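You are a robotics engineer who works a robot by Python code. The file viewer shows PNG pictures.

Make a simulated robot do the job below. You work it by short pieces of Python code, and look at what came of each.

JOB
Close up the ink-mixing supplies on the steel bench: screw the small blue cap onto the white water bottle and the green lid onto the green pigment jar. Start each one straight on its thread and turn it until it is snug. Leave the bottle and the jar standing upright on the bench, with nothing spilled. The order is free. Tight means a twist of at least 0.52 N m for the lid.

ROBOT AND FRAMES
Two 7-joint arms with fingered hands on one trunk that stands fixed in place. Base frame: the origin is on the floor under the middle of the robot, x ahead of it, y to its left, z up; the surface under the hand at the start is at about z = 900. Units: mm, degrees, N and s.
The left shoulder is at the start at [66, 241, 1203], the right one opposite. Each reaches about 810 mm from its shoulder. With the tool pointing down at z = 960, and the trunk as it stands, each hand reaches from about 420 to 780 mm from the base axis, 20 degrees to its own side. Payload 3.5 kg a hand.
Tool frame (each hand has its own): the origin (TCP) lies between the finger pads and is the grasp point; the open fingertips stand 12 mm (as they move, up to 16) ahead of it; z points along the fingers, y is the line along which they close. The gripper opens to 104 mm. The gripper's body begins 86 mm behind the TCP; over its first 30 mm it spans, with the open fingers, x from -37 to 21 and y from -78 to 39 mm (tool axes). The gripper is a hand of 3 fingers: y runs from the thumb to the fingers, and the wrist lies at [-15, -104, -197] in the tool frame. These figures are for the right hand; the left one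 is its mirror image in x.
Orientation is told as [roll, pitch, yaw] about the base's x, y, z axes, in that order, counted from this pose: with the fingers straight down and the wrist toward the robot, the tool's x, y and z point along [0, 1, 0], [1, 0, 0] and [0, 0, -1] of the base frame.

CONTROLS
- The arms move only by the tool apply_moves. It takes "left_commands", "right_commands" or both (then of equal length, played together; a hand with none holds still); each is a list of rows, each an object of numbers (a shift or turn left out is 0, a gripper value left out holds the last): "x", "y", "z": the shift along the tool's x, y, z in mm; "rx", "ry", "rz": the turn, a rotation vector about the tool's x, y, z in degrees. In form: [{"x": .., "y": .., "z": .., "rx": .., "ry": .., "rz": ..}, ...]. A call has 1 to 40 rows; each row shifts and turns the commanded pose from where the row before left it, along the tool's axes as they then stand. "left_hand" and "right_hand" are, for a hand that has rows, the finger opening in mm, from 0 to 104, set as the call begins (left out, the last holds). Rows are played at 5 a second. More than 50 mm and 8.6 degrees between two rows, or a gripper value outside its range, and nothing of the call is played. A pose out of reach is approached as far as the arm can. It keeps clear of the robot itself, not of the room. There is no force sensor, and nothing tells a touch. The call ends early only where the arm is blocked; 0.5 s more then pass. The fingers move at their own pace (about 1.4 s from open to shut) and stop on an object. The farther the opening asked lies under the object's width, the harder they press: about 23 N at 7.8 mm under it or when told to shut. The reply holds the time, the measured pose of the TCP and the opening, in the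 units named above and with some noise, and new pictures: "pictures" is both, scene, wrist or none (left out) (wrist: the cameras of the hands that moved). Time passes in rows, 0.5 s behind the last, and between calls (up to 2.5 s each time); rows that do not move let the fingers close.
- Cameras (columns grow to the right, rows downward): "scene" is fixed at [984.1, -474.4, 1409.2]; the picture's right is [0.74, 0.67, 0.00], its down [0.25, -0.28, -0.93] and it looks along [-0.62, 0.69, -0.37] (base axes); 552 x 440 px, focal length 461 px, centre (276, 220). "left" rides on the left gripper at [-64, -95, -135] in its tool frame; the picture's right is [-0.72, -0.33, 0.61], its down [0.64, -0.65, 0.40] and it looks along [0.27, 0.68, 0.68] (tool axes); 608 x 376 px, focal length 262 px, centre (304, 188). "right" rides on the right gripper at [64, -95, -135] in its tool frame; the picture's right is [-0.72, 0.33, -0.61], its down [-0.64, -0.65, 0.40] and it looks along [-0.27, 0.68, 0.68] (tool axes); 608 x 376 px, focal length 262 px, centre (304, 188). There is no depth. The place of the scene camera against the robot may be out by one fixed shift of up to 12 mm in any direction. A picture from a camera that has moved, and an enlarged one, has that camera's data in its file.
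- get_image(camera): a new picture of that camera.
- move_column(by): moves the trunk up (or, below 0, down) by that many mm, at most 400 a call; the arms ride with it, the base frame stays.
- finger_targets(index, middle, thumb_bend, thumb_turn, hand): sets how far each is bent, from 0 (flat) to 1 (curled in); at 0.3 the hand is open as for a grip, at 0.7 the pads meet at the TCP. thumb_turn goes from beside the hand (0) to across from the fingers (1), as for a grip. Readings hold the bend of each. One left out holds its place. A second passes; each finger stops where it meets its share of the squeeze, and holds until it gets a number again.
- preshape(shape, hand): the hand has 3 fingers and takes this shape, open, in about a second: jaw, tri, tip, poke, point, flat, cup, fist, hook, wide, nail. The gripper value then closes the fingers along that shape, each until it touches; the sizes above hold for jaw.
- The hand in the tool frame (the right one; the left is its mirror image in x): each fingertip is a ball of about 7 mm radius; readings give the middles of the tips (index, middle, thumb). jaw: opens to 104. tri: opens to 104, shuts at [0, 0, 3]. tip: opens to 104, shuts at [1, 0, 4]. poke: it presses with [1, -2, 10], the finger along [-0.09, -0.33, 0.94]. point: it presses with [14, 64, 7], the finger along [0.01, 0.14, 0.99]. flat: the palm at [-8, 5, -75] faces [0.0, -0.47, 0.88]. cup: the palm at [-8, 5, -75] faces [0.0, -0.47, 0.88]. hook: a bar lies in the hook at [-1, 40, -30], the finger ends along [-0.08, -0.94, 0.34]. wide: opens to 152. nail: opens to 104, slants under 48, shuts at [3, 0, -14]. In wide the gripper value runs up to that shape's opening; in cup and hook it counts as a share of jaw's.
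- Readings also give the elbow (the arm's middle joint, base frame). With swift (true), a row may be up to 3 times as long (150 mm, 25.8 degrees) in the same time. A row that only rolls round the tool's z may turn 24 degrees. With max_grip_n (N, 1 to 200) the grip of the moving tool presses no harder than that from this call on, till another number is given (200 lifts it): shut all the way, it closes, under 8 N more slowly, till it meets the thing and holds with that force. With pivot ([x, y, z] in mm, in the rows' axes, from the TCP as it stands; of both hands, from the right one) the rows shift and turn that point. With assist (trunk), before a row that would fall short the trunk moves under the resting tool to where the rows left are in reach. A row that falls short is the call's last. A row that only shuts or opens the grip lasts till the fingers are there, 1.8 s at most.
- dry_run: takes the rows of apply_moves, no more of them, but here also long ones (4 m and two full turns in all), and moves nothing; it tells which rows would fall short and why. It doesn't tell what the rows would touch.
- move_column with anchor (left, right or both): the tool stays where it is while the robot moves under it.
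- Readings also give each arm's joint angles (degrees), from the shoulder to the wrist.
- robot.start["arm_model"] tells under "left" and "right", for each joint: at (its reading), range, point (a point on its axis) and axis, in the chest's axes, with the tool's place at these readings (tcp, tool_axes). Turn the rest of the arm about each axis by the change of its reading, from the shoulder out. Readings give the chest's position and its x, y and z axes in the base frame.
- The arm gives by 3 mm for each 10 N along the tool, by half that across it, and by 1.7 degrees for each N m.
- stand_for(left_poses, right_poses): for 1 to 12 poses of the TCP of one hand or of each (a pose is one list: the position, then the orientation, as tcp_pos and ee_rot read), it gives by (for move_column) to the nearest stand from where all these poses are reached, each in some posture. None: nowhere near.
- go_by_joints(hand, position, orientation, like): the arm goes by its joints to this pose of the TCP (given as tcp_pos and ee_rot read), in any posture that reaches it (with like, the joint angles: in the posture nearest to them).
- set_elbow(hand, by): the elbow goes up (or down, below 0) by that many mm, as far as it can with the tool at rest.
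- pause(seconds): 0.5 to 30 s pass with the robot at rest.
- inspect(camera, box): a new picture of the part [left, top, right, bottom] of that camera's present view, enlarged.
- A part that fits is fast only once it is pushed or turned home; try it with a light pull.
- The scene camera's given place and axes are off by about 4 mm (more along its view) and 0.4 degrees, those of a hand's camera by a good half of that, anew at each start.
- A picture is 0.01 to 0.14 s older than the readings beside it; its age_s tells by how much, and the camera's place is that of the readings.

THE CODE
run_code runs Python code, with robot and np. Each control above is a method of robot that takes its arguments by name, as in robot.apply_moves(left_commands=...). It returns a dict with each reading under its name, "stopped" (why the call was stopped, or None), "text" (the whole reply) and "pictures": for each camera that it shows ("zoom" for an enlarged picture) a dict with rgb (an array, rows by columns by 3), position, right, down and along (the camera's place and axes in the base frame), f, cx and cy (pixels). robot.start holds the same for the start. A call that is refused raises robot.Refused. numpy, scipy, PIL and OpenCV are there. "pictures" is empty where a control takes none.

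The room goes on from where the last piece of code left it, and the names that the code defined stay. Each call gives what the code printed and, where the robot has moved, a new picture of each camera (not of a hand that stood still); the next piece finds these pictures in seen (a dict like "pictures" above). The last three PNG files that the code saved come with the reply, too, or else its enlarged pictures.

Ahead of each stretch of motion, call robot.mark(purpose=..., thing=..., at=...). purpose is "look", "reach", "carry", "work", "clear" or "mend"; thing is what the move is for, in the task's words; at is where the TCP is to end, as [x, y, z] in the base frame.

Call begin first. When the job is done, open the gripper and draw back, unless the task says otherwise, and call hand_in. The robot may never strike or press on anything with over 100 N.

Request:
begin()

```text
The code runs in /workdir/runs/start0.
t: 0.0
left_tcp_pos: [463.5, 359.2, 1333.0]
left_ee_rot: [0.0, -0.1, 0.0]
left_opening: 103.6
left_shape: jaw
left_bend: [0.3, 0.3, 0.3, 0.97]
left_fingertips: [[-6.2, 57.8, 2.7], [10.5, 59.6, 4.2], [0.4, -58.3, 2.3]]
left_joint angles: [120.7, 54.1, -53.0, 87.6, 80.0, -115.2, 28.6]
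left_elbow: [241.9, 472.5, 1295.8]
right_tcp_pos: [540.5, -173.0, 1297.6]
right_ee_rot: [0.1, 0.0, -0.1]
right_opening: 103.8
right_shape: jaw
right_bend: [0.3, 0.3, 0.3, 0.97]
right_fingertips: [[6.2, 57.9, 3.1], [-11.3, 59.1, 4.5], [0.0, -58.7, 1.5]]
right_joint angles: [110.7, 24.7, -48.9, 82.5, 62.2, -115.2, 43.6]
right_elbow: [337.9, -346.7, 1288.8]
trunk travel left (down, up): [-300.0, 454.0]
chest position: [45.5, -0.8, 1205.7]
chest axes: [[0.9919, -0.0002, -0.1273], [0.0002, 1.0, 0.0], [0.1273, 0.0, 0.9919]]
at 0 s; pictures: scene, right, left
```

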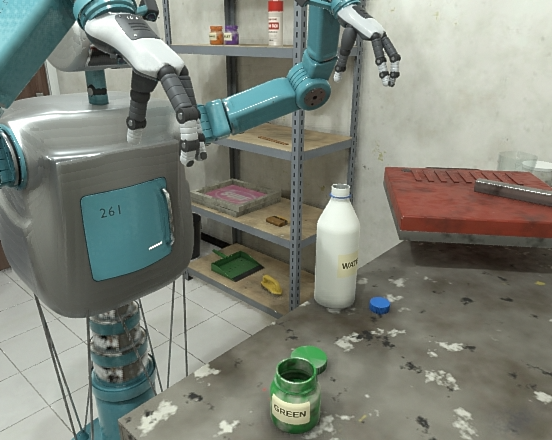

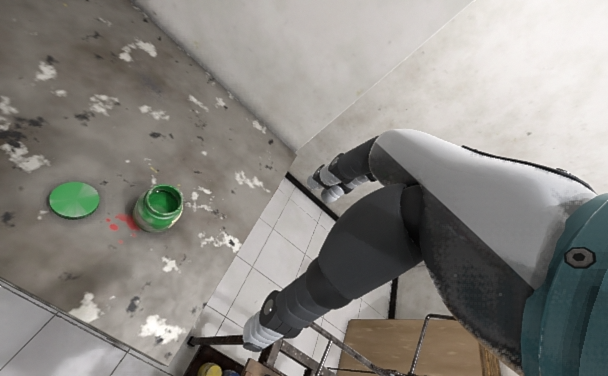

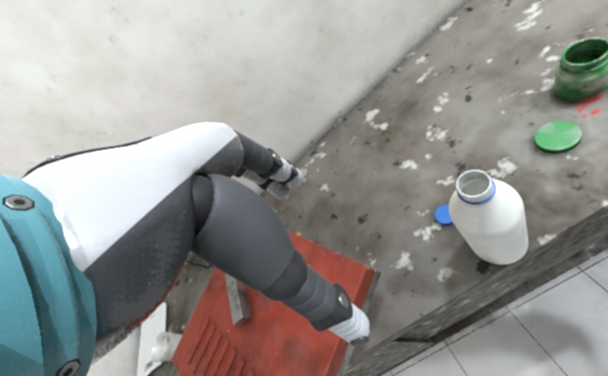

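```python
import numpy as np, json
print(robot.start.keys())
for k,v in robot.start['pictures'].items():
    print(k,{a:(b if a!='rgb' else b.shape) for a,b in v.items()})
print(json.dumps(robot.start['arm_model'],default=lambda x: np.asarray(x).tolist()))
print([m for m in dir(robot) if not m.startswith('_')])
Z={}
Z['s_jar']=robot.inspect(camera='scene',box=[250,335,350,440])
Z['s_bot']=robot.inspect(camera='scene',box=[290,175,410,325])
```

```text
dict_keys(['stopped', 'text', 't', 'left_tcp_pos', 'left_ee_rot', 'left_opening', 'left_shape', 'left_bend', 'left_fingertips', 'left_joint angles', 'left_elbow', 'right_tcp_pos', 'right_ee_rot', 'right_opening', 'right_shape', 'right_bend', 'right_fingertips', 'right_joint angles', 'right_elbow', 'trunk travel left (down, up)', 'chest position', 'chest axes', 'pictures', 'arm_model'])
scene {'position': array([ 984.1, -474.4, 1409.2]), 'right': array([0.741 , 0.6715, 0.    ]), 'down': array([ 0.2505, -0.2763, -0.9278]), 'along': array([-0.6231,  0.6875, -0.373 ]), 'f': 461.3, 'cx': 276.0, 'cy': 220.0, 'age_s': 0.028, 'rgb': (440, 552, 3)}
right {'position': array([ 444.9, -106.6, 1432.5]), 'right': array([ 0.3263, -0.7188,  0.6138]), 'down': array([-0.6533, -0.6408, -0.4032]), 'along': array([ 0.6832, -0.2695, -0.6787]), 'f': 261.8, 'cx': 304.0, 'cy': 188.0, 'age_s': 0.026, 'rgb': (376, 608, 3)}
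left {'position': array([ 369.2,  294.7, 1467.6]), 'right': array([-0.3265, -0.7198, -0.6125]), 'down': array([-0.6525,  0.6406, -0.4049]), 'along': array([ 0.6838,  0.2675, -0.6788]), 'f': 261.8, 'cx': 304.0, 'cy': 188.0, 'age_s': 0.046, 'rgb': (376, 608, 3)}
{"left": {"at": [120.68, 54.09, -53.05, 87.56, 80.05, -115.17, 28.63], "range": [[-66.0, 170.0], [-23.0, 147.0], [-147.0, 147.0], [2.0, 144.0], [-164.0, 164.0], [-115.0, 115.0], [-172.0, 172.0]], "point": [[20.0, 173.5, 0.0], [20.0, 240.5, 0.0], [65.6, 313.8, 27.1], [179.3, 471.3, 114.6], [217.7, 456.5, 198.7], [269.0, 374.4, 361.3], [307.4, 374.4, 322.0]], "axis": [[0.0, -1.0, 0.0], [-0.5102, 0.0, 0.8601], [-0.5044, -0.81, -0.2992], [0.8265, -0.3526, -0.4389], [-0.2713, 0.4338, -0.8592], [-0.343, -0.8776, -0.3348], [-0.6985, 0.0001, 0.7156]], "slides": [false, false, false, false, false, false, false], "tcp": [397.7, 359.3, 179.0], "tool_axes": [[0.0002, 1.0, 0.0001], [0.9919, -0.0002, 0.1273], [0.1273, 0.0, -0.9919]]}, "right": {"at": [110.69, 24.71, -48.87, 82.55, 62.18, -115.16, 43.58], "range": [[-66.0, 170.0], [-23.0, 147.0], [-147.0, 147.0], [2.0, 144.0], [-164.0, 164.0], [-115.0, 115.0], [-172.0, 172.0]], "point": [[20.0, -173.5, 0.0], [20.0, -240.5, 0.0], [96.9, -278.3, 29.0], [278.1, -346.9, 117.7], [317.4, -305.8, 192.0], [349.9, -187.6, 336.3], [388.3, -187.6, 296.9]], "axis": [[0.0, -1.0, 0.0], [0.3534, 0.0, -0.9355], [0.8498, -0.418, 0.321], [-0.5234, -0.5976, 0.6075], [0.1718, 0.6243, 0.7621], [0.4939, -0.7239, 0.4817], [0.6984, 0.0003, -0.7157]], "slides": [false, false, false, false, false, false, false], "tcp": [478.6, -172.4, 153.9], "tool_axes": [[-0.0007, 1.0, -0.0002], [0.9919, 0.0007, 0.1271], [0.1271, -0.0001, -0.9919]]}}
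['Refused', 'start']
at 0 s; pictures: 002_zoom.png, 003_zoom.png
```

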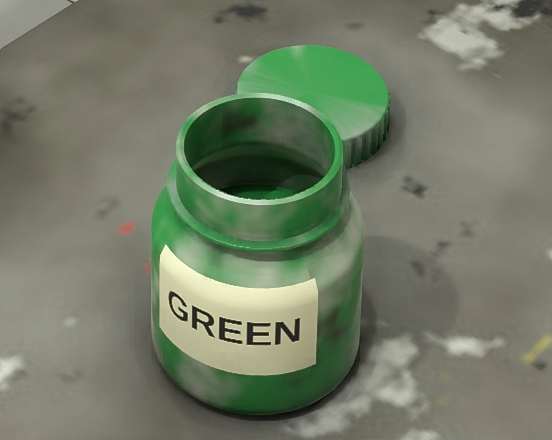

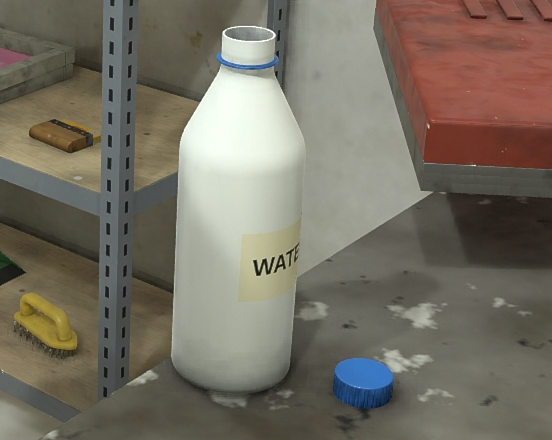

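```python
Z['r_jar']=robot.inspect(camera='right',box=[40,160,200,260])
Z['l_bot']=robot.inspect(camera='left',box=[410,155,570,275])
Z['l_jar']=robot.inspect(camera='left',box=[500,30,608,165])
for k,v in Z.items():
    p=v['pictures']['zoom']
    print(k,{a:(b if a!='rgb' else b.shape) for a,b in p.items()})
```

```text
s_jar {'position': array([ 984.1, -474.4, 1409.2]), 'right': array([0.741 , 0.6715, 0.    ]), 'down': array([ 0.2505, -0.2763, -0.9278]), 'along': array([-0.6231,  0.6875, -0.373 ]), 'f': 1933.0, 'cx': 175.4, 'cy': -481.9, 'age_s': 0.028, 'rgb': (440, 552, 3)}
s_bot {'position': array([ 984.1, -474.4, 1409.2]), 'right': array([0.741 , 0.6715, 0.    ]), 'down': array([ 0.2505, -0.2763, -0.9278]), 'along': array([-0.6231,  0.6875, -0.373 ]), 'f': 1353.1, 'cx': 58.9, 'cy': 132.0, 'age_s': 0.028, 'rgb': (440, 552, 3)}
r_jar {'position': array([ 444.9, -106.6, 1432.5]), 'right': array([ 0.3263, -0.7188,  0.6138]), 'down': array([-0.6533, -0.6408, -0.4032]), 'along': array([ 0.6832, -0.2695, -0.6787]), 'f': 984.3, 'cx': 995.8, 'cy': 105.3, 'age_s': 0.026, 'rgb': (376, 608, 3)}
l_bot {'position': array([ 369.2,  294.7, 1467.6]), 'right': array([-0.3265, -0.7198, -0.6125]), 'down': array([-0.6525,  0.6406, -0.4049]), 'along': array([ 0.6838,  0.2675, -0.6788]), 'f': 820.3, 'cx': -278.8, 'cy': 103.4, 'age_s': 0.046, 'rgb': (376, 608, 3)}
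l_jar {'position': array([ 369.2,  294.7, 1467.6]), 'right': array([-0.3265, -0.7198, -0.6125]), 'down': array([-0.6525,  0.6406, -0.4049]), 'along': array([ 0.6838,  0.2675, -0.6788]), 'f': 729.1, 'cx': -238.7, 'cy': 440.1, 'age_s': 0.046, 'rgb': (376, 608, 3)}
at 0 s; pictures: 004_zoom.png, 005_zoom.png, 006_zoom.png
```

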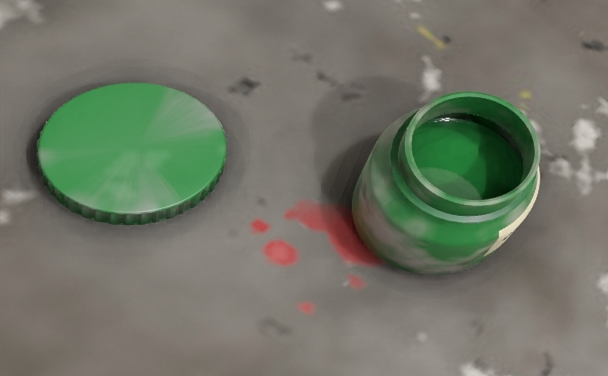

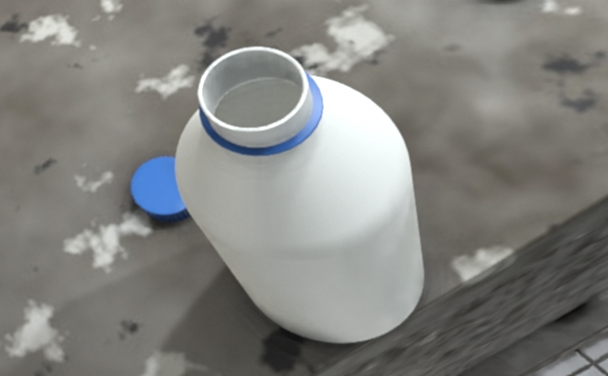

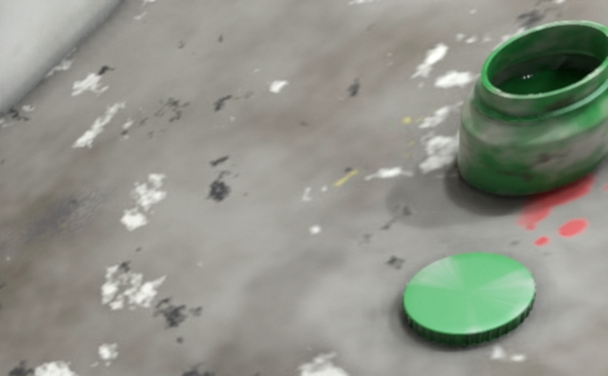

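```python
import cv2
from PIL import Image
from scipy.optimize import least_squares
from scipy.spatial.transform import Rotation as Rot
def ray(c,u,v):
    d=np.array(c['along'])+np.array(c['right'])*(u-c['cx'])/c['f']+np.array(c['down'])*(v-c['cy'])/c['f']
    return np.array(c['position'],float),d/np.linalg.norm(d)
def proj(c,P):
    P=np.atleast_2d(P)-np.array(c['position'])
    z=P@np.array(c['along'])
    return np.stack([c['cx']+c['f']*(P@np.array(c['right']))/z,c['cy']+c['f']*(P@np.array(c['down']))/z],1)
def tri(obs):
    A=np.zeros((3,3));b=np.zeros(3);rs=[]
    for c,u,v in obs:
        o,d=ray(c,u,v);M=np.eye(3)-np.outer(d,d);A+=M;b+=M@o;rs.append((o,M))
    P=np.linalg.solve(A,b)
    return P,[np.round(M@(P-o),1) for o,M in rs]
def onz(c,u,v,z):
    o,d=ray(c,u,v);return o+d*(z-o[2])/d[2]
C={k:v['pictures']['zoom'] for k,v in Z.items()}
print('lid top',tri([(C['s_jar'],313,92),(C['r_jar'],132,148),(C['l_jar'],469,293)]))
print('jar rim',tri([(C['s_jar'],260,148),(C['r_jar'],472,150),(C['l_jar'],550,59)]))
print('bottle rim',tri([(C['s_bot'],249,34),(C['l_bot'],253,89)]))
print('cap top',tri([(C['s_bot'],363,374),(C['l_bot'],163,186)]))
Z['s_cap']=robot.inspect(camera='scene',box=[340,270,432,343]);
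Z['s_neck']=robot.inspect(camera='scene',box=[295,165,387,238]);
Z['s_lid']=robot.inspect(camera='scene',box=[258,335,350,408]);
C={k:v['pictures']['zoom'] for k,v in Z.items()}
```

```text
lid top (array([601.41313302,  32.57981141, 908.86409503]), [array([0.9, 1.8, 1.1]), array([ 0.4, -2.1, -0.5]), array([-1.3,  0.3, -0.7])])
jar rim (array([658.74995215, -71.23057369, 977.48722608]), [array([0.7, 1.6, 0.9]), array([ 0.5, -1.9,  0.1]), array([-1.3,  0.3, -1. ])])
bottle rim (array([ 514.93835916,  229.43952456, 1141.68478573]), [array([1.5, 1.2, 0.5]), array([-1.5, -1.2, -0.5])])
cap top (array([602.48241044, 263.1963945 , 907.53041079]), [array([2.4, 1.8, 0.9]), array([-2.4, -1.8, -0.9])])
at 0 s; pictures: 007_zoom.png, 008_zoom.png, 009_zoom.png
```

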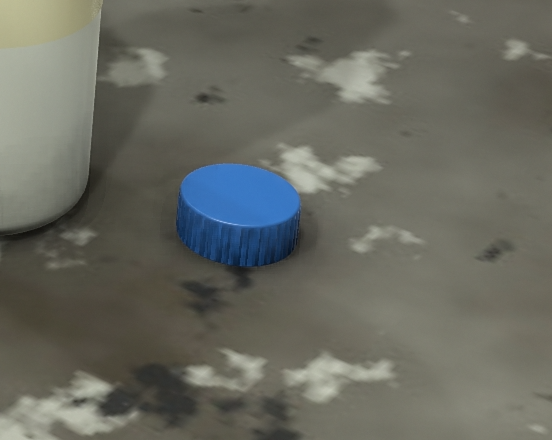

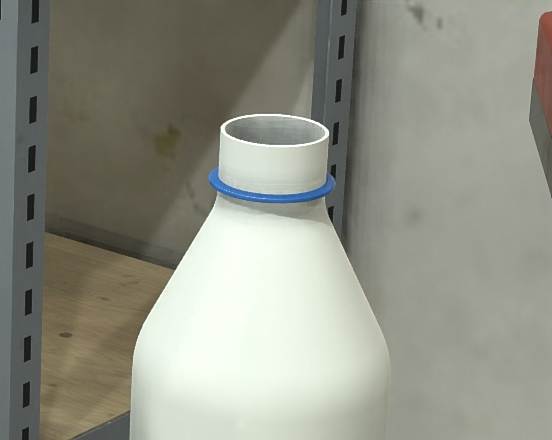

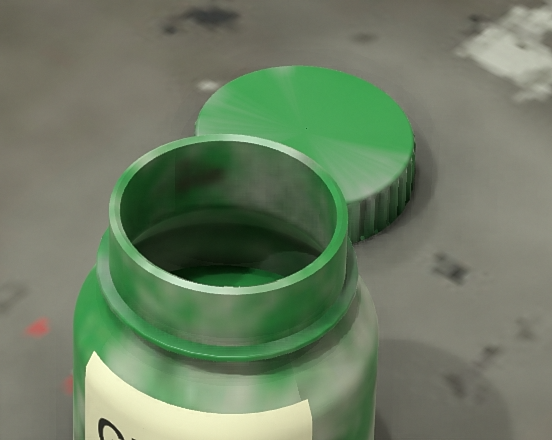

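```python
def circ(cen,r,n=120,axis=None):
    t=np.linspace(0,2*np.pi,n,endpoint=False)
    if axis is None: a,b=np.array([1,0,0.]),np.array([0,1,0.])
    else:
        axis=np.array(axis,float);axis/=np.linalg.norm(axis);a=np.cross(axis,[0,1,0.]);a/=np.linalg.norm(a);b=np.cross(axis,a)
    return np.array(cen)+r*(np.outer(np.cos(t),a)+np.outer(np.sin(t),b))
def cdist(c,cen,r,pts,axis=None):
    q=proj(c,circ(cen,r,720,axis))
    pts=np.array(pts,float)
    d=np.linalg.norm(pts[:,None]-q[None],axis=2);i=d.argmin(1)
    t=q[(i+1)%720]-q[i-1];t/=np.linalg.norm(t,axis=1)[:,None]
    e=pts-q[i]
    return e[:,0]*t[:,1]-e[:,1]*t[:,0]
def fitz(c,pts,z):
    P=np.array([onz(c,u,v,z) for u,v in pts])
    f=lambda x: np.hypot(P[:,0]-x[0],P[:,1]-x[1])-x[2]
    s=least_squares(f,[*P[:,:2].mean(0),20]);return np.round(s.x,1),np.round(s.fun,1)
print('lid top',fitz(C['s_lid'],[(196,124),(300,66),(415,140),(360,200),(230,81),(385,92)],908))
print('lid top r',fitz(C['r_jar'],[(38,149),(132,83),(227,147),(132,213)],908))
print('jar rim',fitz(C['s_lid'],[(109,210),(228,134),(348,218),(232,294)],977))
print('jar rim r',fitz(C['r_jar'],[(404,140),(465,92),(540,158),(478,208)],977))
print('cap top',fitz(C['s_cap'],[(180,190),(235,164),(301,200),(245,226)],907))
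print('bottle rim',fitz(C['s_neck'],[(220,129),(273,114),(329,133),(275,147)],1141))
print('bottle rim l',fitz(C['l_bot'],[(198,92),(255,46),(309,86),(252,132)],1141))
def vh(c,P,u,v):
    # height where the vertical through P comes closest to the ray
    o,d=ray(c,u,v);t=((P[0]-o[0])*d[0]+(P[1]-o[1])*d[1])/(d[0]**2+d[1]**2);return o[2]+t*d[2]
P=onz(C['s_cap'],245,226,907);print('cap bottom',vh(C['s_cap'],P,242,266))
P=onz(C['s_lid'],370,196,908);print('lid bottom',vh(C['s_lid'],P,367,238))
P=onz(C['s_lid'],232,294,977);print('jar neck bottom',vh(C['s_lid'],P,230,346))
P=onz(C['s_neck'],275,147,1141);print('bottle neck bottom',vh(C['s_neck'],P,273,195))
for z in (888,892,896):
    print(z,'jar bottom',fitz(C['s_jar'],[(158,362),(190,397),(260,415),(320,403),(355,365)],z))
    print(z,'bot bottom',fitz(C['s_bot'],[(173,366),(195,386),(232,393),(270,388),(289,371)],z))
```

```text
lid top (array([601. ,  30. ,  30.5]), array([-0.1, -0.2,  0.2, -0.1,  0.2, -0.1]))
lid top r (array([603. ,  34.3,  30.5]), array([ 0.2, -0.2,  0.2, -0.2]))
jar rim (array([657.7, -72.8,  27.5]), array([ 0.1, -0.1,  0.1, -0.1]))
jar rim r (array([659.6, -69.7,  28.1]), array([-0.1,  0.1, -0.1,  0.1]))
cap top (array([600.4, 262.2,  19.8]), array([ 0.2, -0.2,  0.2, -0.2]))
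bottle rim (array([512.7, 229. ,  17.2]), array([-0.,  0., -0.,  0.]))
bottle rim l (array([517.6, 230.6,  17.6]), array([-0.1,  0.1, -0.1,  0.1]))
cap bottom 891.5307773029577
lid bottom 893.8249750277896
jar neck bottom 962.3293043811318
bottle neck bottom 1125.2204633275671
888 jar bottom (array([651.8, -65.4,  37.1]), array([-0. ,  0.2, -0.5,  0.5, -0.2]))
888 bot bottom (array([505.3, 239. ,  42.8]), array([-0.3,  0.8, -0.7,  0.1,  0.1]))
892 jar bottom (array([654.3, -68.5,  36.8]), array([-0. ,  0.2, -0.5,  0.5, -0.2]))
892 bot bottom (array([509. , 233.6,  42.5]), array([-0.3,  0.8, -0.7,  0.1,  0.1]))
896 jar bottom (array([656.9, -71.7,  36.6]), array([-0. ,  0.2, -0.5,  0.5, -0.2]))
896 bot bottom (array([512.6, 228.1,  42.1]), array([-0.3,  0.8, -0.7,  0.1,  0.1]))
at 0 s; pictures: none, as the robot has not moved
```

```python
R0=np.array([[0,1,0],[1,0,0],[0,0,-1.]]).T
def Rof(rpy): return Rot.from_euler('xyz',rpy,degrees=True).as_matrix()@R0
def rpyof(R): return Rot.from_matrix(R@R0.T).as_euler('xyz',degrees=True)
AM=robot.start['arm_model']
ST=dict(robot.start)
def chest(st=None):
    st=st or ST
    return np.array(st['chest position']),np.array(st['chest axes']).T
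def fk(h,q,st=None):
    m=AM[h];R=np.eye(3);t=np.zeros(3);pts=[];axs=[]
    for i in range(7):
        p=np.array(m['point'][i]);a=np.array(m['axis'][i]);a=a/np.linalg.norm(a)
        pts.append(R@p+t);axs.append(R@a)
        Ri=Rot.from_rotvec(a*np.radians(q[i]-m['at'][i])).as_matrix()
        t=R@(p-Ri@p)+t;R=R@Ri
    cp,cR=chest(st)
    return cR@(R@np.array(m['tcp'])+t)+cp, cR@R@np.array(m['tool_axes']).T, np.array(pts)@cR.T+cp, np.array(axs)@cR.T
for h in ('left','right'):
    p,R,pts,_=fk(h,AM[h]['at']);print(p,rpyof(R),pts[3],pts[5])
def ik(h,p,R,q0,st=None,n=60):
    q=np.array(q0,float);rg=np.array(AM[h]['range'])
    for it in range(n):
        pp,RR,pts,axs=fk(h,q,st)
        e=np.r_[(p-pp)/200,Rot.from_matrix(R@RR.T).as_rotvec()]
        if np.linalg.norm(e)<1e-4:break
        J=np.array([np.r_[np.cross(axs[i],pp-pts[i])/200,axs[i]] for i in range(7)]).T
        free=np.ones(7,bool)
        for k in range(3):
            Jf=J*free
            dq=np.degrees(Jf.T@np.linalg.solve(Jf@Jf.T+1e-3*np.eye(6),e))
            bad=((q<=rg[:,0]+1e-6)&(dq<0))|((q>=rg[:,1]-1e-6)&(dq>0))
            if not bad.any():break
            free&=~bad
        dq*=min(1,15/max(1e-9,np.abs(dq).max()))
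        q=np.clip(q+dq,rg[:,0],rg[:,1])
    return q,np.linalg.norm(e)
def sweep(h,p,y0,q0):
    q,e=ik(h,np.array(p,float),Rof([0,0,y0]),q0,n=200);out={y0:(q,e)}
    for s in (10,-10):
        qq=q;y=y0
        while abs(y-y0)<250:
            y+=s;qq,e=ik(h,np.array(p,float),Rof([0,0,y]),qq)
            if e>3e-3:break
            out[y]=(qq,e)
    for y in sorted(out):
        pts=fk(h,out[y][0])[2]
        print(y,np.round(out[y][0]),round(out[y][1],4),np.round(pts[3]),np.round(pts[5]))
print('right jar');sweep('right',[659,-71,980],10,AM['right']['at'])
print('left bottle');sweep('left',[515,229,1145],0,AM['left']['at'])
print('left cap');sweep('left',[602,263,910],-60,AM['left']['at'])
cs=robot.start['pictures']['scene']
print('bench edge',[np.round(onz(cs,u,v,893)) for u,v in [(120,418),(200,368),(300,308),(400,245)]])
for z in (950,980,1010):print('red',z,[np.round(onz(cs,u,v,z)) for u,v in [(385,168),(400,217),(551,222)]])
cl=robot.start['pictures']['left']
print(tri([(cs,400,217),(cl,375,270)]))
```

```text
[ 462.83719  358.42046 1332.62289] [ 1.38278465e-03 -2.90769261e-07 -2.31893579e-02] [ 238.03051  470.46414 1296.54685] [ 358.38947  373.5462  1529.82977]
[ 539.78033 -173.29572 1297.42763] [-0.00672037  0.01136826  0.02925995] [ 336.26122 -347.75562 1287.0445 ] [ 435.33928 -188.46998 1494.7337 ]
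right jar
-50 [ 86.  -9. -65.  36.  25. -96.  87.] 0.0 [ 356. -167. 1159.] [ 5.800e+02 -1.000e+00  1.177e+03]
-40 [ 84.  -3. -65.  48.  26. -95.  82.] 0.0 [ 360. -198. 1146.] [ 569.  -15. 1177.]
-30 [ 83.   2. -66.  56.  28. -92.  75.] 0.0 [ 361. -223. 1138.] [ 561.  -32. 1177.]
-20 [ 82.   6. -66.  62.  30. -88.  67.] 0.0 [ 360. -244. 1133.] [ 556.  -49. 1177.]
-10 [ 81.   9. -65.  66.  34. -83.  59.] 0.0 [ 358. -262. 1129.] [ 553.  -68. 1177.]
0 [ 80.  12. -64.  68.  38. -78.  49.] 0.0 [ 356. -277. 1127.] [ 555.  -86. 1177.]
10 [ 80.  14. -64.  68.  43. -73.  38.] 0.0 [ 354. -288. 1126.] [ 559. -104. 1177.]
20 [ 80.  15. -63.  67.  49. -69.  26.] 0.0 [ 353. -296. 1126.] [ 566. -121. 1177.]
30 [ 80.  16. -62.  64.  57. -66.  12.] 0.0 [ 353. -298. 1128.] [ 576. -136. 1177.]
40 [ 81.  15. -60.  60.  65. -65.  -3.] 0.0 [ 354. -296. 1131.] [ 589. -150. 1177.]
50 [ 82.  13. -59.  53.  72. -66. -19.] 0.0 [ 357. -287. 1136.] [ 603. -161. 1177.]
60 [ 83.  10. -57.  44.  79. -69. -36.] 0.0 [ 361. -271. 1145.] [ 620. -169. 1177.]
70 [ 87.   4. -55.  28.  84. -73. -54.] 0.0 [ 366. -241. 1165.] [ 638. -174. 1177.]
left bottle
-140 [ 118.   25. -108.   44.  144. -115. -112.] 0.0001 [ 335.  342. 1296.] [ 605.  285. 1342.]
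-130 [ 109.   30.  -82.   50.  128. -115.  -95.] 0.0 [ 334.  367. 1262.] [ 594.  299. 1342.]
-120 [ 100.   32.  -62.   57.  116. -115.  -80.] 0.0 [ 333.  379. 1230.] [ 580.  312. 1342.]
-110 [  96.   35.  -55.   63.  112. -111.  -69.] 0.0001 [ 326.  393. 1214.] [ 565.  322. 1342.]
-100 [  95.   39.  -55.   69.  111. -105.  -59.] 0.0001 [ 316.  410. 1208.] [ 548.  329. 1342.]
-90 [ 93.  42. -54.  75. 110. -99. -50.] 0.0001 [ 305.  425. 1204.] [ 530.  333. 1342.]
-80 [ 93.  46. -54.  82. 107. -94. -39.] 0.0 [ 294.  439. 1201.] [ 512.  334. 1342.]
-70 [ 92.  48. -54.  87. 104. -89. -28.] 0.0 [ 283.  450. 1200.] [ 493.  332. 1342.]
-60 [ 92.  51. -55.  93.  99. -86. -17.] 0.0 [ 274.  459. 1200.] [ 476.  327. 1342.]
-50 [ 92.  53. -56.  98.  94. -84.  -5.] 0.0 [ 267.  465. 1201.] [ 459.  319. 1342.]
-40 [ 93.  54. -57. 102.  89. -83.   7.] 0.0 [ 263.  469. 1203.] [ 445.  308. 1342.]
-30 [ 94.  54. -58. 106.  83. -84.  20.] 0.0 [ 262.  470. 1206.] [ 432.  294. 1342.]
-20 [ 95.  54. -59. 109.  77. -87.  32.] 0.0 [ 265.  468. 1209.] [ 422.  279. 1342.]
-10 [ 96.  52. -60. 111.  72. -91.  44.] 0.0 [ 270.  463. 1212.] [ 415.  262. 1342.]
0 [ 97.  50. -62. 112.  68. -96.  55.] 0.0 [ 277.  456. 1216.] [ 411.  244. 1342.]
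10 [  99.   48.  -64.  112.   65. -102.   65.] 0.0001 [ 287.  446. 1221.] [ 409.  226. 1342.]
20 [ 100.   45.  -65.  111.   63. -108.   75.] 0.0001 [ 297.  434. 1225.] [ 412.  207. 1342.]
30 [ 101.   42.  -67.  110.   61. -115.   84.] 0.0001 [ 307.  421. 1229.] [ 417.  190. 1342.]
40 [ 108.   40.  -77.  107.   66. -115.   96.] 0.0001 [ 308.  413. 1257.] [ 425.  173. 1342.]
50 [ 115.   38.  -87.  104.   72. -115.  107.] 0.0 [ 309.  401. 1284.] [ 436.  159. 1342.]
60 [ 121.   34.  -95.   99.   78. -115.  116.] 0.0 [ 310.  386. 1306.] [ 450.  146. 1342.]
70 [ 125.   31. -101.   95.   84. -115.  125.] 0.0 [ 311.  369. 1324.] [ 465.  136. 1342.]
80 [ 128.   27. -107.   89.   90. -115.  132.] 0.0 [ 313.  351. 1338.] [ 482.  129. 1342.]
90 [ 130.   23. -113.   84.   97. -115.  139.] 0.0 [ 314.  334. 1349.] [ 500.  125. 1342.]
100 [ 131.   19. -118.   78.  104. -115.  145.] 0.0 [ 315.  316. 1356.] [ 518.  124. 1342.]
110 [ 133.   16. -124.   72.  112. -115.  150.] 0.0 [ 317.  298. 1361.] [ 537.  126. 1342.]
120 [ 133.   12. -131.   65.  120. -115.  154.] 0.0 [ 318.  280. 1365.] [ 554.  131. 1342.]
130 [ 134.    8. -139.   59.  130. -115.  158.] 0.0 [ 320.  262. 1366.] [ 571.  139. 1342.]
left cap
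-90 [ 80.  26. -62.  31. 102. -87. -90.] 0.0001 [ 339.  350. 1134.] [ 617.  367. 1107.]
-80 [ 76.  33. -61.  46. 101. -79. -75.] 0.0 [ 320.  382. 1121.] [ 599.  368. 1107.]
-70 [ 74.  38. -61.  56.  99. -72. -62.] 0.0 [ 303.  405. 1114.] [ 580.  366. 1107.]
-60 [ 72.  42. -61.  65.  95. -65. -48.] 0.0 [ 290.  421. 1111.] [ 563.  361. 1107.]
-50 [ 71.  45. -63.  72.  89. -59. -33.] 0.0 [ 279.  434. 1111.] [ 546.  353. 1107.]
-40 [ 70.  47. -65.  78.  81. -55. -16.] 0.0 [ 271.  443. 1112.] [ 532.  342. 1107.]
-30 [ 70.  49. -67.  83.  72. -53.   1.] 0.0 [ 266.  448. 1114.] [ 519.  328. 1107.]
-20 [ 70.  49. -68.  87.  62. -55.  18.] 0.0 [ 265.  449. 1114.] [ 509.  313. 1107.]
-10 [ 70.  48. -68.  90.  53. -59.  34.] 0.0 [ 266.  447. 1112.] [ 502.  296. 1107.]
0 [ 70.  47. -68.  92.  46. -65.  47.] 0.0 [ 270.  442. 1108.] [ 498.  278. 1107.]
10 [ 70.  45. -68.  93.  40. -71.  58.] 0.0 [ 277.  433. 1104.] [ 497.  260. 1107.]
20 [ 70.  42. -68.  92.  36. -78.  68.] 0.0 [ 285.  422. 1101.] [ 499.  241. 1107.]
30 [ 70.  39. -68.  91.  33. -85.  77.] 0.0 [ 294.  408. 1097.] [ 504.  224. 1107.]
40 [ 70.  35. -68.  88.  31. -92.  85.] 0.0001 [ 303.  393. 1095.] [ 512.  207. 1107.]
50 [ 71.  32. -67.  84.  30. -98.  92.] 0.0001 [ 312.  376. 1093.] [ 523.  193. 1107.]
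60 [  71.   28.  -66.   79.   29. -103.   99.] 0.0001 [ 321.  358. 1092.] [ 537.  180. 1107.]
70 [  72.   24.  -65.   73.   28. -108.  105.] 0.0001 [ 329.  339. 1092.] [ 552.  170. 1107.]
80 [  73.   20.  -64.   66.   28. -111.  111.] 0.0001 [ 337.  319. 1094.] [ 569.  163. 1107.]
90 [  74.   16.  -62.   57.   27. -114.  116.] 0.0 [ 344.  297. 1099.] [ 587.  159. 1107.]
100 [  76.   11.  -61.   47.   28. -115.  122.] 0.0 [ 351.  275. 1109.] [ 605.  158. 1107.]
110 [  80.    6.  -61.   34.   30. -114.  127.] 0.0 [ 358.  247. 1125.] [ 624.  160. 1107.]
bench edge [array([ 471., -246.,  893.]), array([472., -99., 893.]), array([480., 154., 893.]), array([484., 566., 893.])]
red 950 [array([ 169., 1027.,  950.]), array([452., 614., 950.]), array([765., 849., 950.])]
red 980 [array([223., 928., 980.]), array([486., 543., 980.]), array([779., 763., 980.])]
red 1010 [array([ 276.,  830., 1010.]), array([ 521.,  472., 1010.]), array([ 793.,  676., 1010.])]
(array([ 545.9319935 ,  418.1591542 , 1031.62041238]), [array([-1.1, -0.8, -0.7]), array([1.1, 0.8, 0.7])])
at 0 s; pictures: none, as the robot has not moved
```

```python
from scipy.interpolate import PchipInterpolator, CubicSpline
from scipy.spatial.transform import Slerp, RotationSpline
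CMD={h:(np.array(ST[h+'_tcp_pos'],float),Rof(ST[h+'_ee_rot'])) for h in('left','right')}
LOG=[]
def upd(r):
    for k,v in r.items():
        if k not in('pictures','text'): ST[k]=v
    LOG.append((dict(ST),r.get('pictures')))
    return r
def meas(h): return np.array(ST[h+'_tcp_pos'],float),Rof(ST[h+'_ee_rot'])
def dense(h,wps,start=None,m=400):
    p0,Rs=start or CMD[h]
    P=[p0]+[np.array(w[0],float) for w in wps];RR=[Rs]+[w[1] for w in wps]
    s=[0]
    for i in range(1,len(P)):
        s.append(s[-1]+max(1e-3,np.linalg.norm(P[i]-P[i-1])/45,np.degrees(Rot.from_matrix(RR[i]@RR[i-1].T).magnitude())/8))
    s=np.array(s);u=np.linspace(0,s[-1],m)
    Pd=PchipInterpolator(s,np.array(P))(u)
    Rd=Slerp(s,Rot.from_matrix(np.array(RR)))(u)
    return Pd,Rd
def path(h,wps,n=None,v=42,w=7.8,start=None,ease=2.5):
    Pd,Rd=dense(h,wps,start)
    ds=np.maximum(np.linalg.norm(np.diff(Pd,axis=0),axis=1)/v,np.degrees((Rd[1:]*Rd[:-1].inv()).magnitude())/w)+1e-9
    S=np.r_[0,np.cumsum(ds)]
    def prof(n):
        k=np.arange(n)+0.5
        return np.minimum(1,np.minimum(k/ease,(n-k)/ease))
    if n is None:
        n=1
        while prof(n).sum()<S[-1]: n+=1
    pr=prof(n);t=np.cumsum(pr)/pr.sum()*S[-1];t[-1]=S[-1]
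    Pn=np.array([np.interp(t,S,Pd[:,i]) for i in range(3)]).T
    Rn=Slerp(S,Rd)(np.minimum(t,S[-1])).as_matrix()
    return list(zip(Pn,Rn))
def torows(h,poses):
    p,R=CMD[h];rows=[]
    for pn,Rn in poses:
        d=R.T@(pn-p);r=np.degrees(Rot.from_matrix(R.T@Rn).as_rotvec())
        rows.append({k:float(round(x,4)) for k,x in zip(('x','y','z','rx','ry','rz'),np.r_[d,r]) if abs(x)>5e-5} or {'x':0.0})
        p,R=pn,Rn
    return rows
def pad(poses,h,n,front=False):
    k=n-len(poses)
    return ([CMD[h]]*k+poses) if front else (poses+[poses[-1] if poses else CMD[h]]*k)
def show():
    for h in('left','right'):
        p,R=meas(h);pc,Rc=CMD[h]
        print(h,'pos',p,'rot',ST[h+'_ee_rot'],'err',np.round(p-pc,1),np.round(np.degrees(Rot.from_matrix(R@Rc.T).as_rotvec()),2),'open',ST[h+'_opening'],'\n   tips',ST[h+'_fingertips'],'q',ST[h+'_joint angles'],'elbow',ST[h+'_elbow'])
    print('t',ST['t'],'stopped',ST['stopped'],'chest',ST['chest position'])
def go(left=None,right=None,dry=False,quiet=False,**kw):
    a={}
    n=max(len(left or []),len(right or []))
    if left is not None: left=pad(left,'left',n);a['left_commands']=torows('left',left)
    if right is not None: right=pad(right,'right',n);a['right_commands']=torows('right',right)
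    if dry:
        r=robot.dry_run(**a);print(r['text']);return r
    r=upd(robot.apply_moves(**a,**kw))
    if left is not None: CMD['left']=left[-1]
    if right is not None: CMD['right']=right[-1]
    if r['stopped']: print('STOPPED',r['text'])
    if not quiet: show()
    return r
def Rside(h,az,tilt=0):
    z=np.array([np.cos(np.radians(az))*np.cos(np.radians(tilt)),np.sin(np.radians(az))*np.cos(np.radians(tilt)),-np.sin(np.radians(tilt))])
    y=np.array([np.sin(np.radians(az)),-np.cos(np.radians(az)),0])*(1 if h=='right' else -1)
    return np.array([np.cross(y,z),y,z]).T
def Ry(y): return Rof([0,0,y])
def trace(h,poses,step=3):
    q=np.array(ST[h+'_joint angles']);sg=1 if h=='right' else -1
    for i,(p,R) in enumerate(poses):
        q,e=ik(h,p,R,q)
        if i%step==0 or i==len(poses)-1:
            pts=fk(h,q)[2]
            print(i,np.round(p),np.round(rpyof(R)),'q',np.round(q),round(e,3),'elb',np.round(pts[3]),'wr',np.round(pts[5]),'cam',np.round(p+R@np.array([64*sg,-95,-135])))
L=path('left',[([580,300,1235],Ry(-55)),([603,266,1110],Ry(-75)),([602.5,263,965],Ry(-75))])
Rr=path('right',[([515,85,1030],Rside('right',90))])
print(len(L),len(Rr))
trace('left',L,2);trace('right',Rr,2)
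r=go(left=L,right=Rr,dry=True);print(r.keys())
for ys in ((-45,65),(-70,90),(-90,110)):
    print(ys,robot.stand_for(right_poses=[[659,-71,978,0,0,y] for y in ys])['text'])
```

```text
17 14
0 [ 468.  358. 1333.] [ 0. -0. -1.] q [ 120.   54.  -53.   86.   80. -114.   27.] 0.0 elb [ 240.  469. 1297.] wr [ 363.  376. 1530.] cam [ 371.  296. 1468.]
2 [ 500.  347. 1326.] [  0.  -0. -13.] q [ 118.   50.  -53.   78.   82. -109.   14.] 0.0 elb [ 256.  457. 1294.] wr [ 401.  386. 1523.] cam [ 392.  307. 1461.]
4 [ 534.  332. 1303.] [  0.  -0. -28.] q [ 114.   46.  -52.   70.   86. -104.   -2.] 0.0 elb [ 275.  442. 1286.] wr [ 448.  394. 1500.] cam [ 420.  320. 1438.]
6 [ 561.  315. 1269.] [  0.  -0. -42.] q [ 110.   42.  -52.   62.   90. -101.  -19.] 0.0 elb [ 294.  426. 1274.] wr [ 495.  397. 1466.] cam [ 448.  332. 1404.]
8 [ 583.  296. 1227.] [  0.   0. -57.] q [ 106.   37.  -52.   53.   93. -100.  -36.] 0.0 elb [ 313.  405. 1260.] wr [ 539.  392. 1424.] cam [ 478.  342. 1362.]
10 [ 600.  273. 1154.] [  0.   0. -69.] q [ 98.  35. -52.  51.  95. -97. -49.] 0.0 elb [ 326.  392. 1225.] wr [ 576.  375. 1351.] cam [ 506.  338. 1289.]
12 [ 603.  265. 1075.] [  0.   0. -75.] q [ 89.  35. -52.  53.  96. -93. -57.] 0.0 elb [ 326.  393. 1184.] wr [ 591.  370. 1273.] cam [ 517.  340. 1210.]
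14 [603. 263. 997.] [  0.   0. -75.] q [ 80.  36. -53.  55.  95. -85. -61.] 0.0 elb [ 317.  398. 1144.] wr [ 590.  368. 1194.] cam [ 516.  338. 1132.]
16 [602. 263. 965.] [  0.   0. -75.] q [ 77.  36. -53.  55.  95. -82. -63.] 0.0 elb [ 314.  397. 1130.] wr [ 590.  368. 1162.] cam [ 516.  338. 1100.]
0 [ 540. -169. 1293.] [ 2.  0. -0.] q [ 110.   25.  -48.   84.   63. -115.   45.] 0.0 elb [ 337. -349. 1282.] wr [ 436. -189. 1490.] cam [ 445. -108. 1430.]
2 [ 537. -133. 1256.] [14.  0. -0.] q [ 100.   27.  -43.   93.   65. -108.   57.] 0.0 elb [ 343. -359. 1235.] wr [ 432. -195. 1444.] cam [ 442. -104. 1403.]
4 [ 532.  -88. 1210.] [30.  0. -0.] q [ 86.  28. -38. 104.  64. -97.  68.] 0.0 elb [ 338. -368. 1170.] wr [ 428. -199. 1374.] cam [ 437.  -99. 1359.]
6 [ 528.  -44. 1164.] [45.  0. -0.] q [ 70.  28. -35. 112.  58. -82.  76.] 0.0 elb [ 320. -368. 1099.] wr [ 423. -194. 1292.] cam [ 433.  -94. 1305.]
8 [ 523.    0. 1118.] [61.  0. -0.] q [ 54.  25. -35. 115.  50. -65.  80.] 0.0 elb [ 286. -354. 1029.] wr [ 419. -179. 1202.] cam [ 428.  -86. 1240.]
10 [ 519.   45. 1072.] [76.  0. -0.] q [ 40.  19. -36. 112.  44. -44.  78.] 0.0 elb [ 241. -324.  970.] wr [ 414. -150. 1104.] cam [ 424.  -71. 1166.]
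12 [ 515.   81. 1035.] [88.  0. -0.] q [ 33.  14. -40. 102.  48. -24.  72.] 0.0 elb [ 213. -298.  945.] wr [ 411. -117. 1025.] cam [ 420.  -53. 1102.]
13 [ 515.   85. 1030.] [90.  0.  0.] q [ 33.  14. -41. 101.  49. -21.  70.] 0.0 elb [ 212. -296.  944.] wr [ 410. -112. 1015.] cam [ 420.  -50. 1094.]
every row is in reach
left fingertips at the last pose, as now bent (base frame): [[611.0, 205.0, 962.0], [628.0, 209.0, 961.0], [586.0, 320.0, 963.0]]
right fingertips at the last pose, as now bent (base frame): [[572.0, 88.0, 1036.0], [573.0, 89.0, 1019.0], [455.0, 87.0, 1030.0]]
dict_keys(['stopped', 'text', 'every row is in reach', 'left fingertips at the last pose, as now bent (base frame)', 'right fingertips at the last pose, as now bent (base frame)', 'pictures'])
(-45, 65) by: -200.0
(-70, 90) by: None
(-90, 110) by: None
at 0 s; pictures: scene
```

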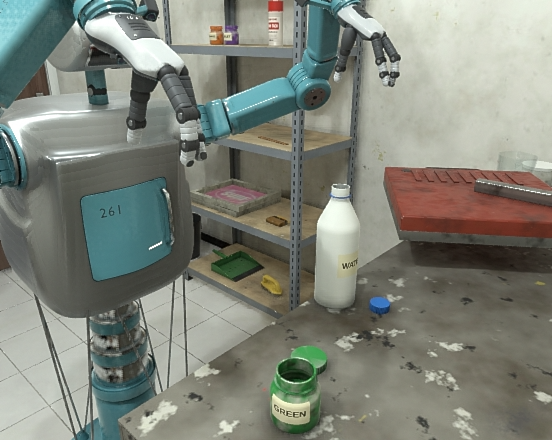

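```python
from PIL import ImageDraw
def tips(h,st=None):
    st=st or ST
    return np.array(st[h+'_tcp_pos'])+np.array(st[h+'_fingertips'])@Rof(st[h+'_ee_rot']).T
def overlay(c,name,curves=(),balls=(),scale=2):
    im=Image.fromarray(np.asarray(c['rgb']).astype(np.uint8));im=im.resize((im.width*scale,im.height*scale),Image.BICUBIC);d=ImageDraw.Draw(im)
    for cv in curves:
        for u,v in (proj(c,cv)+0.0)*scale: d.ellipse([u-.8,v-.8,u+.8,v+.8],fill=(255,0,0))
    for P,r in balls:
        u,v=proj(c,P)[0]*scale;rr=r*c['f']/((P-c['position'])@c['along'])*scale
        d.ellipse([u-rr,v-rr,u+rr,v+rr],outline=(255,0,255))
    im.save(name)
def zoom(cam,box): return robot.inspect(camera=cam,box=[int(round(b)) for b in box])['pictures']['zoom']
c1=zoom('scene',[115,95,225,183]);overlay(c1,'a.png',balls=[(P,7) for P in tips('right')])
c2=zoom('scene',[322,25,414,98]);overlay(c2,'b.png',balls=[(P,7) for P in tips('left')])
```

```text
at 0 s; pictures: a.png, b.png
```

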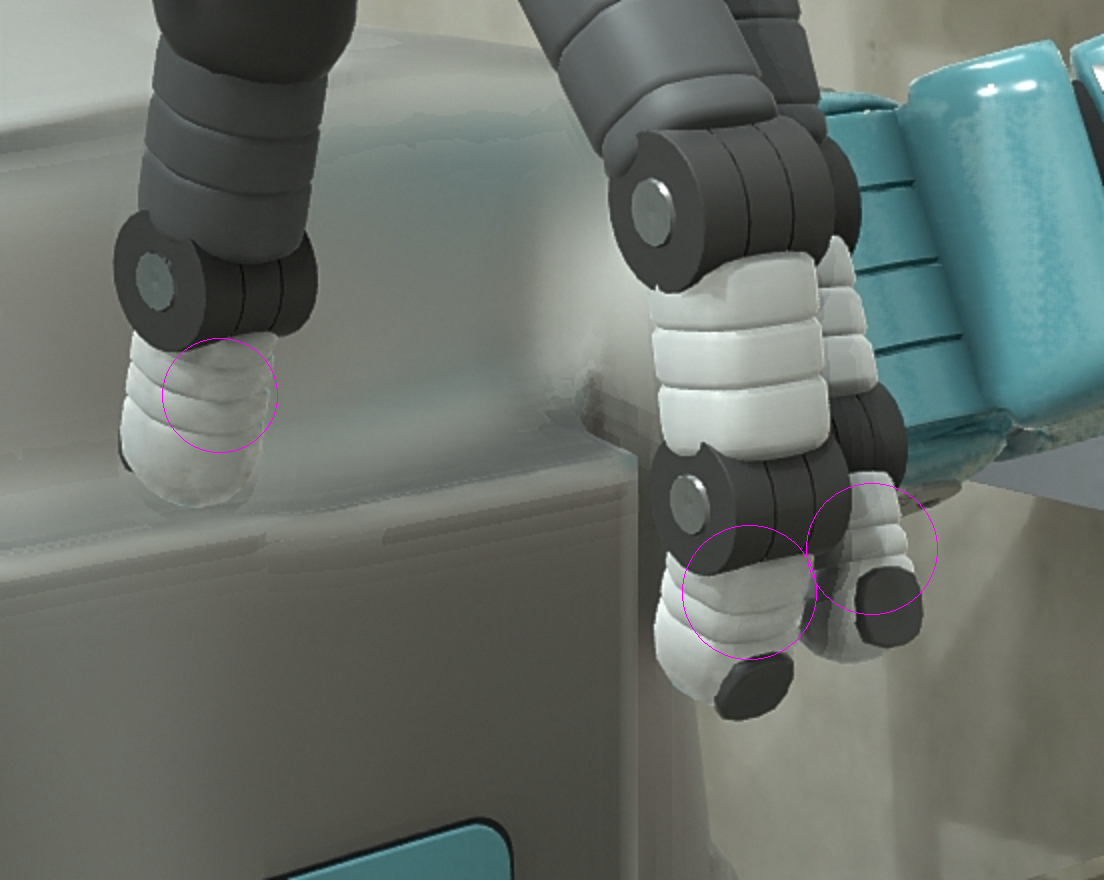

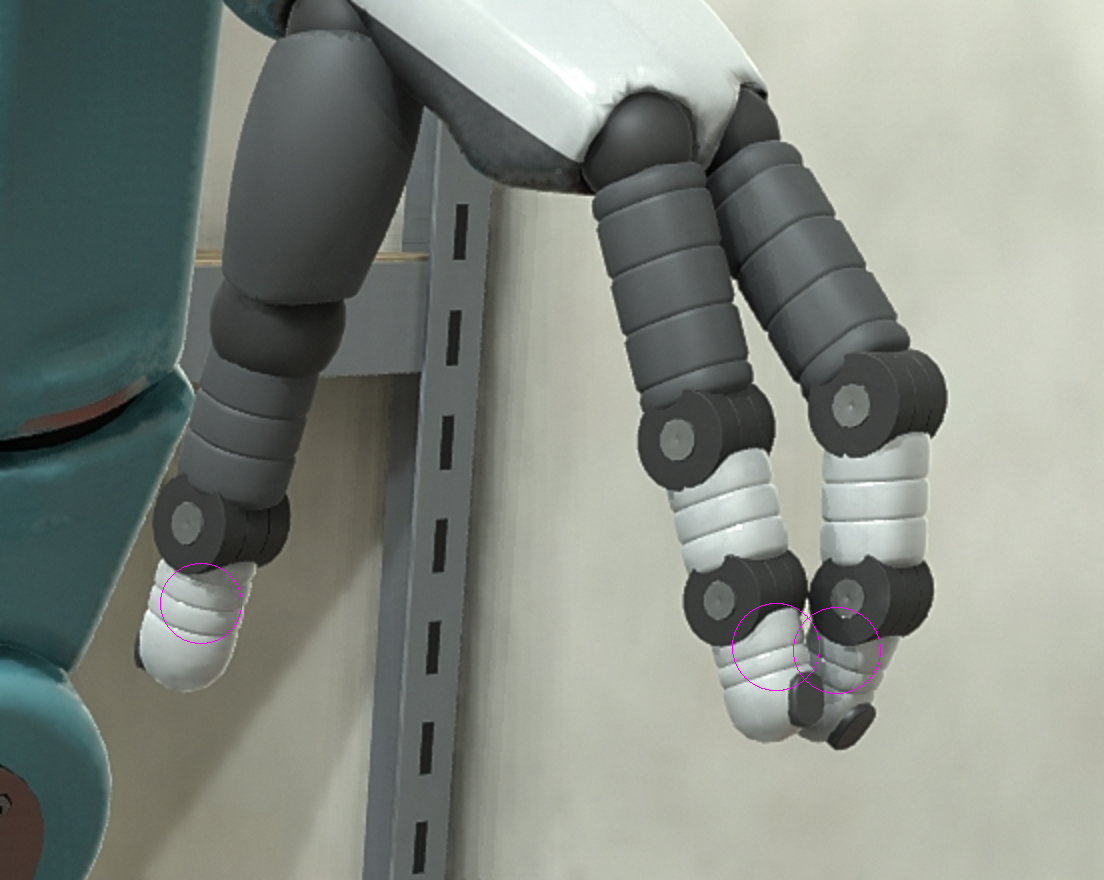

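```python
CAL0=dict(c1=c1,c2=c2,st=dict(ST))
robot.mark(purpose='reach',thing='small blue cap',at=[602.5,263,965])
r=go(left=L,right=Rr,left_hand=62,right_hand=104,pictures='both')
```

```text
left pos [603.2 263.5 963.9] rot [-0.2, 0.0, -74.9] err [ 0.7  0.5 -1.1] [-0.05  0.19  0.1 ] open 61.0 
   tips [[-5.8, 38.1, 3.6], [10.8, 38.6, 4.2], [-0.2, -38.8, 3.2]] q [78.5, 36.5, -56.8, 54.9, 97.8, -81.1, -62.9] elbow [315.9, 400.0, 1134.1]
right pos [ 514.5   85.2 1030. ] rot [89.9, -0.1, 0.3] err [-0.5  0.2  0. ] [-0.1 -0.1  0.3] open 103.8 
   tips [[6.2, 57.9, 3.1], [-11.3, 59.1, 4.5], [0.0, -58.7, 1.5]] q [37.8, 19.3, -48.9, 101.2, 39.4, -15.9, 86.7] elbow [231.3, -323.7, 957.3]
t 4.0 stopped None chest [46.4, -0.3, 1204.8]
at 4 s; pictures: scene, right, left
```

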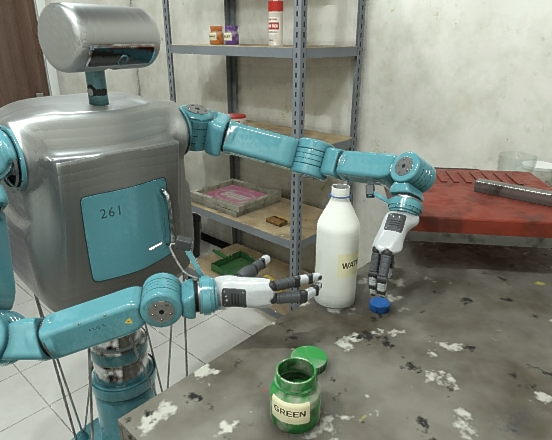

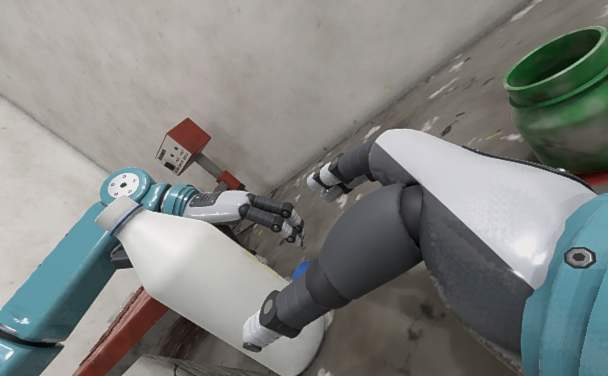

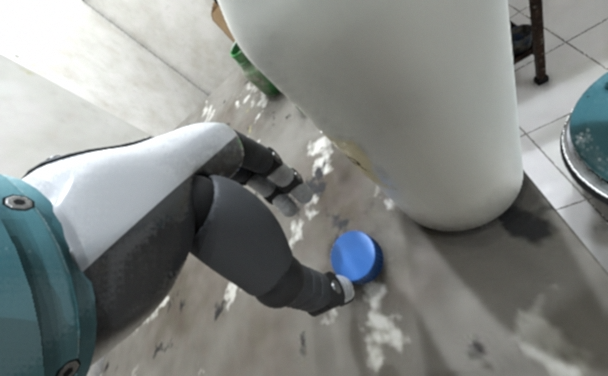

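```python
ST1=dict(ST);S1=dict(seen)
C['l1_cap']=zoom('left',[290,215,422,297])
C['r1_neck']=zoom('right',[60,180,182,256])
C['r1_jar']=zoom('right',[470,15,608,180])
for k in('l1_cap','r1_neck','r1_jar'):print(k,{a:(b if a!='rgb' else b.shape) for a,b in C[k].items()})
```

```text
l1_cap {'position': array([ 516.6,  337.8, 1099.9]), 'right': array([-0.7829,  0.1262, -0.6093]), 'down': array([ 0.4452,  0.7978, -0.4066]), 'along': array([ 0.4347, -0.5896, -0.6808]), 'f': 1200.4, 'cx': 65.6, 'cy': -123.8, 'age_s': 0.046, 'rgb': (376, 608, 3)}
r1_neck {'position': array([ 419.9,  -48.2, 1092.3]), 'right': array([ 0.3323, -0.6123, -0.7174]), 'down': array([-0.6525,  0.4   , -0.6436]), 'along': array([ 0.681 ,  0.682 , -0.2666]), 'f': 1295.1, 'cx': 1209.4, 'cy': 39.6, 'age_s': 0.025, 'rgb': (376, 608, 3)}
r1_jar {'position': array([ 419.9,  -48.2, 1092.3]), 'right': array([ 0.3323, -0.6123, -0.7174]), 'down': array([-0.6525,  0.4   , -0.6436]), 'along': array([ 0.681 ,  0.682 , -0.2666]), 'f': 596.5, 'cx': -84.8, 'cy': 394.2, 'age_s': 0.025, 'rgb': (376, 608, 3)}
at 4 s; pictures: 019_zoom.png, 020_zoom.png, 021_zoom.png
```

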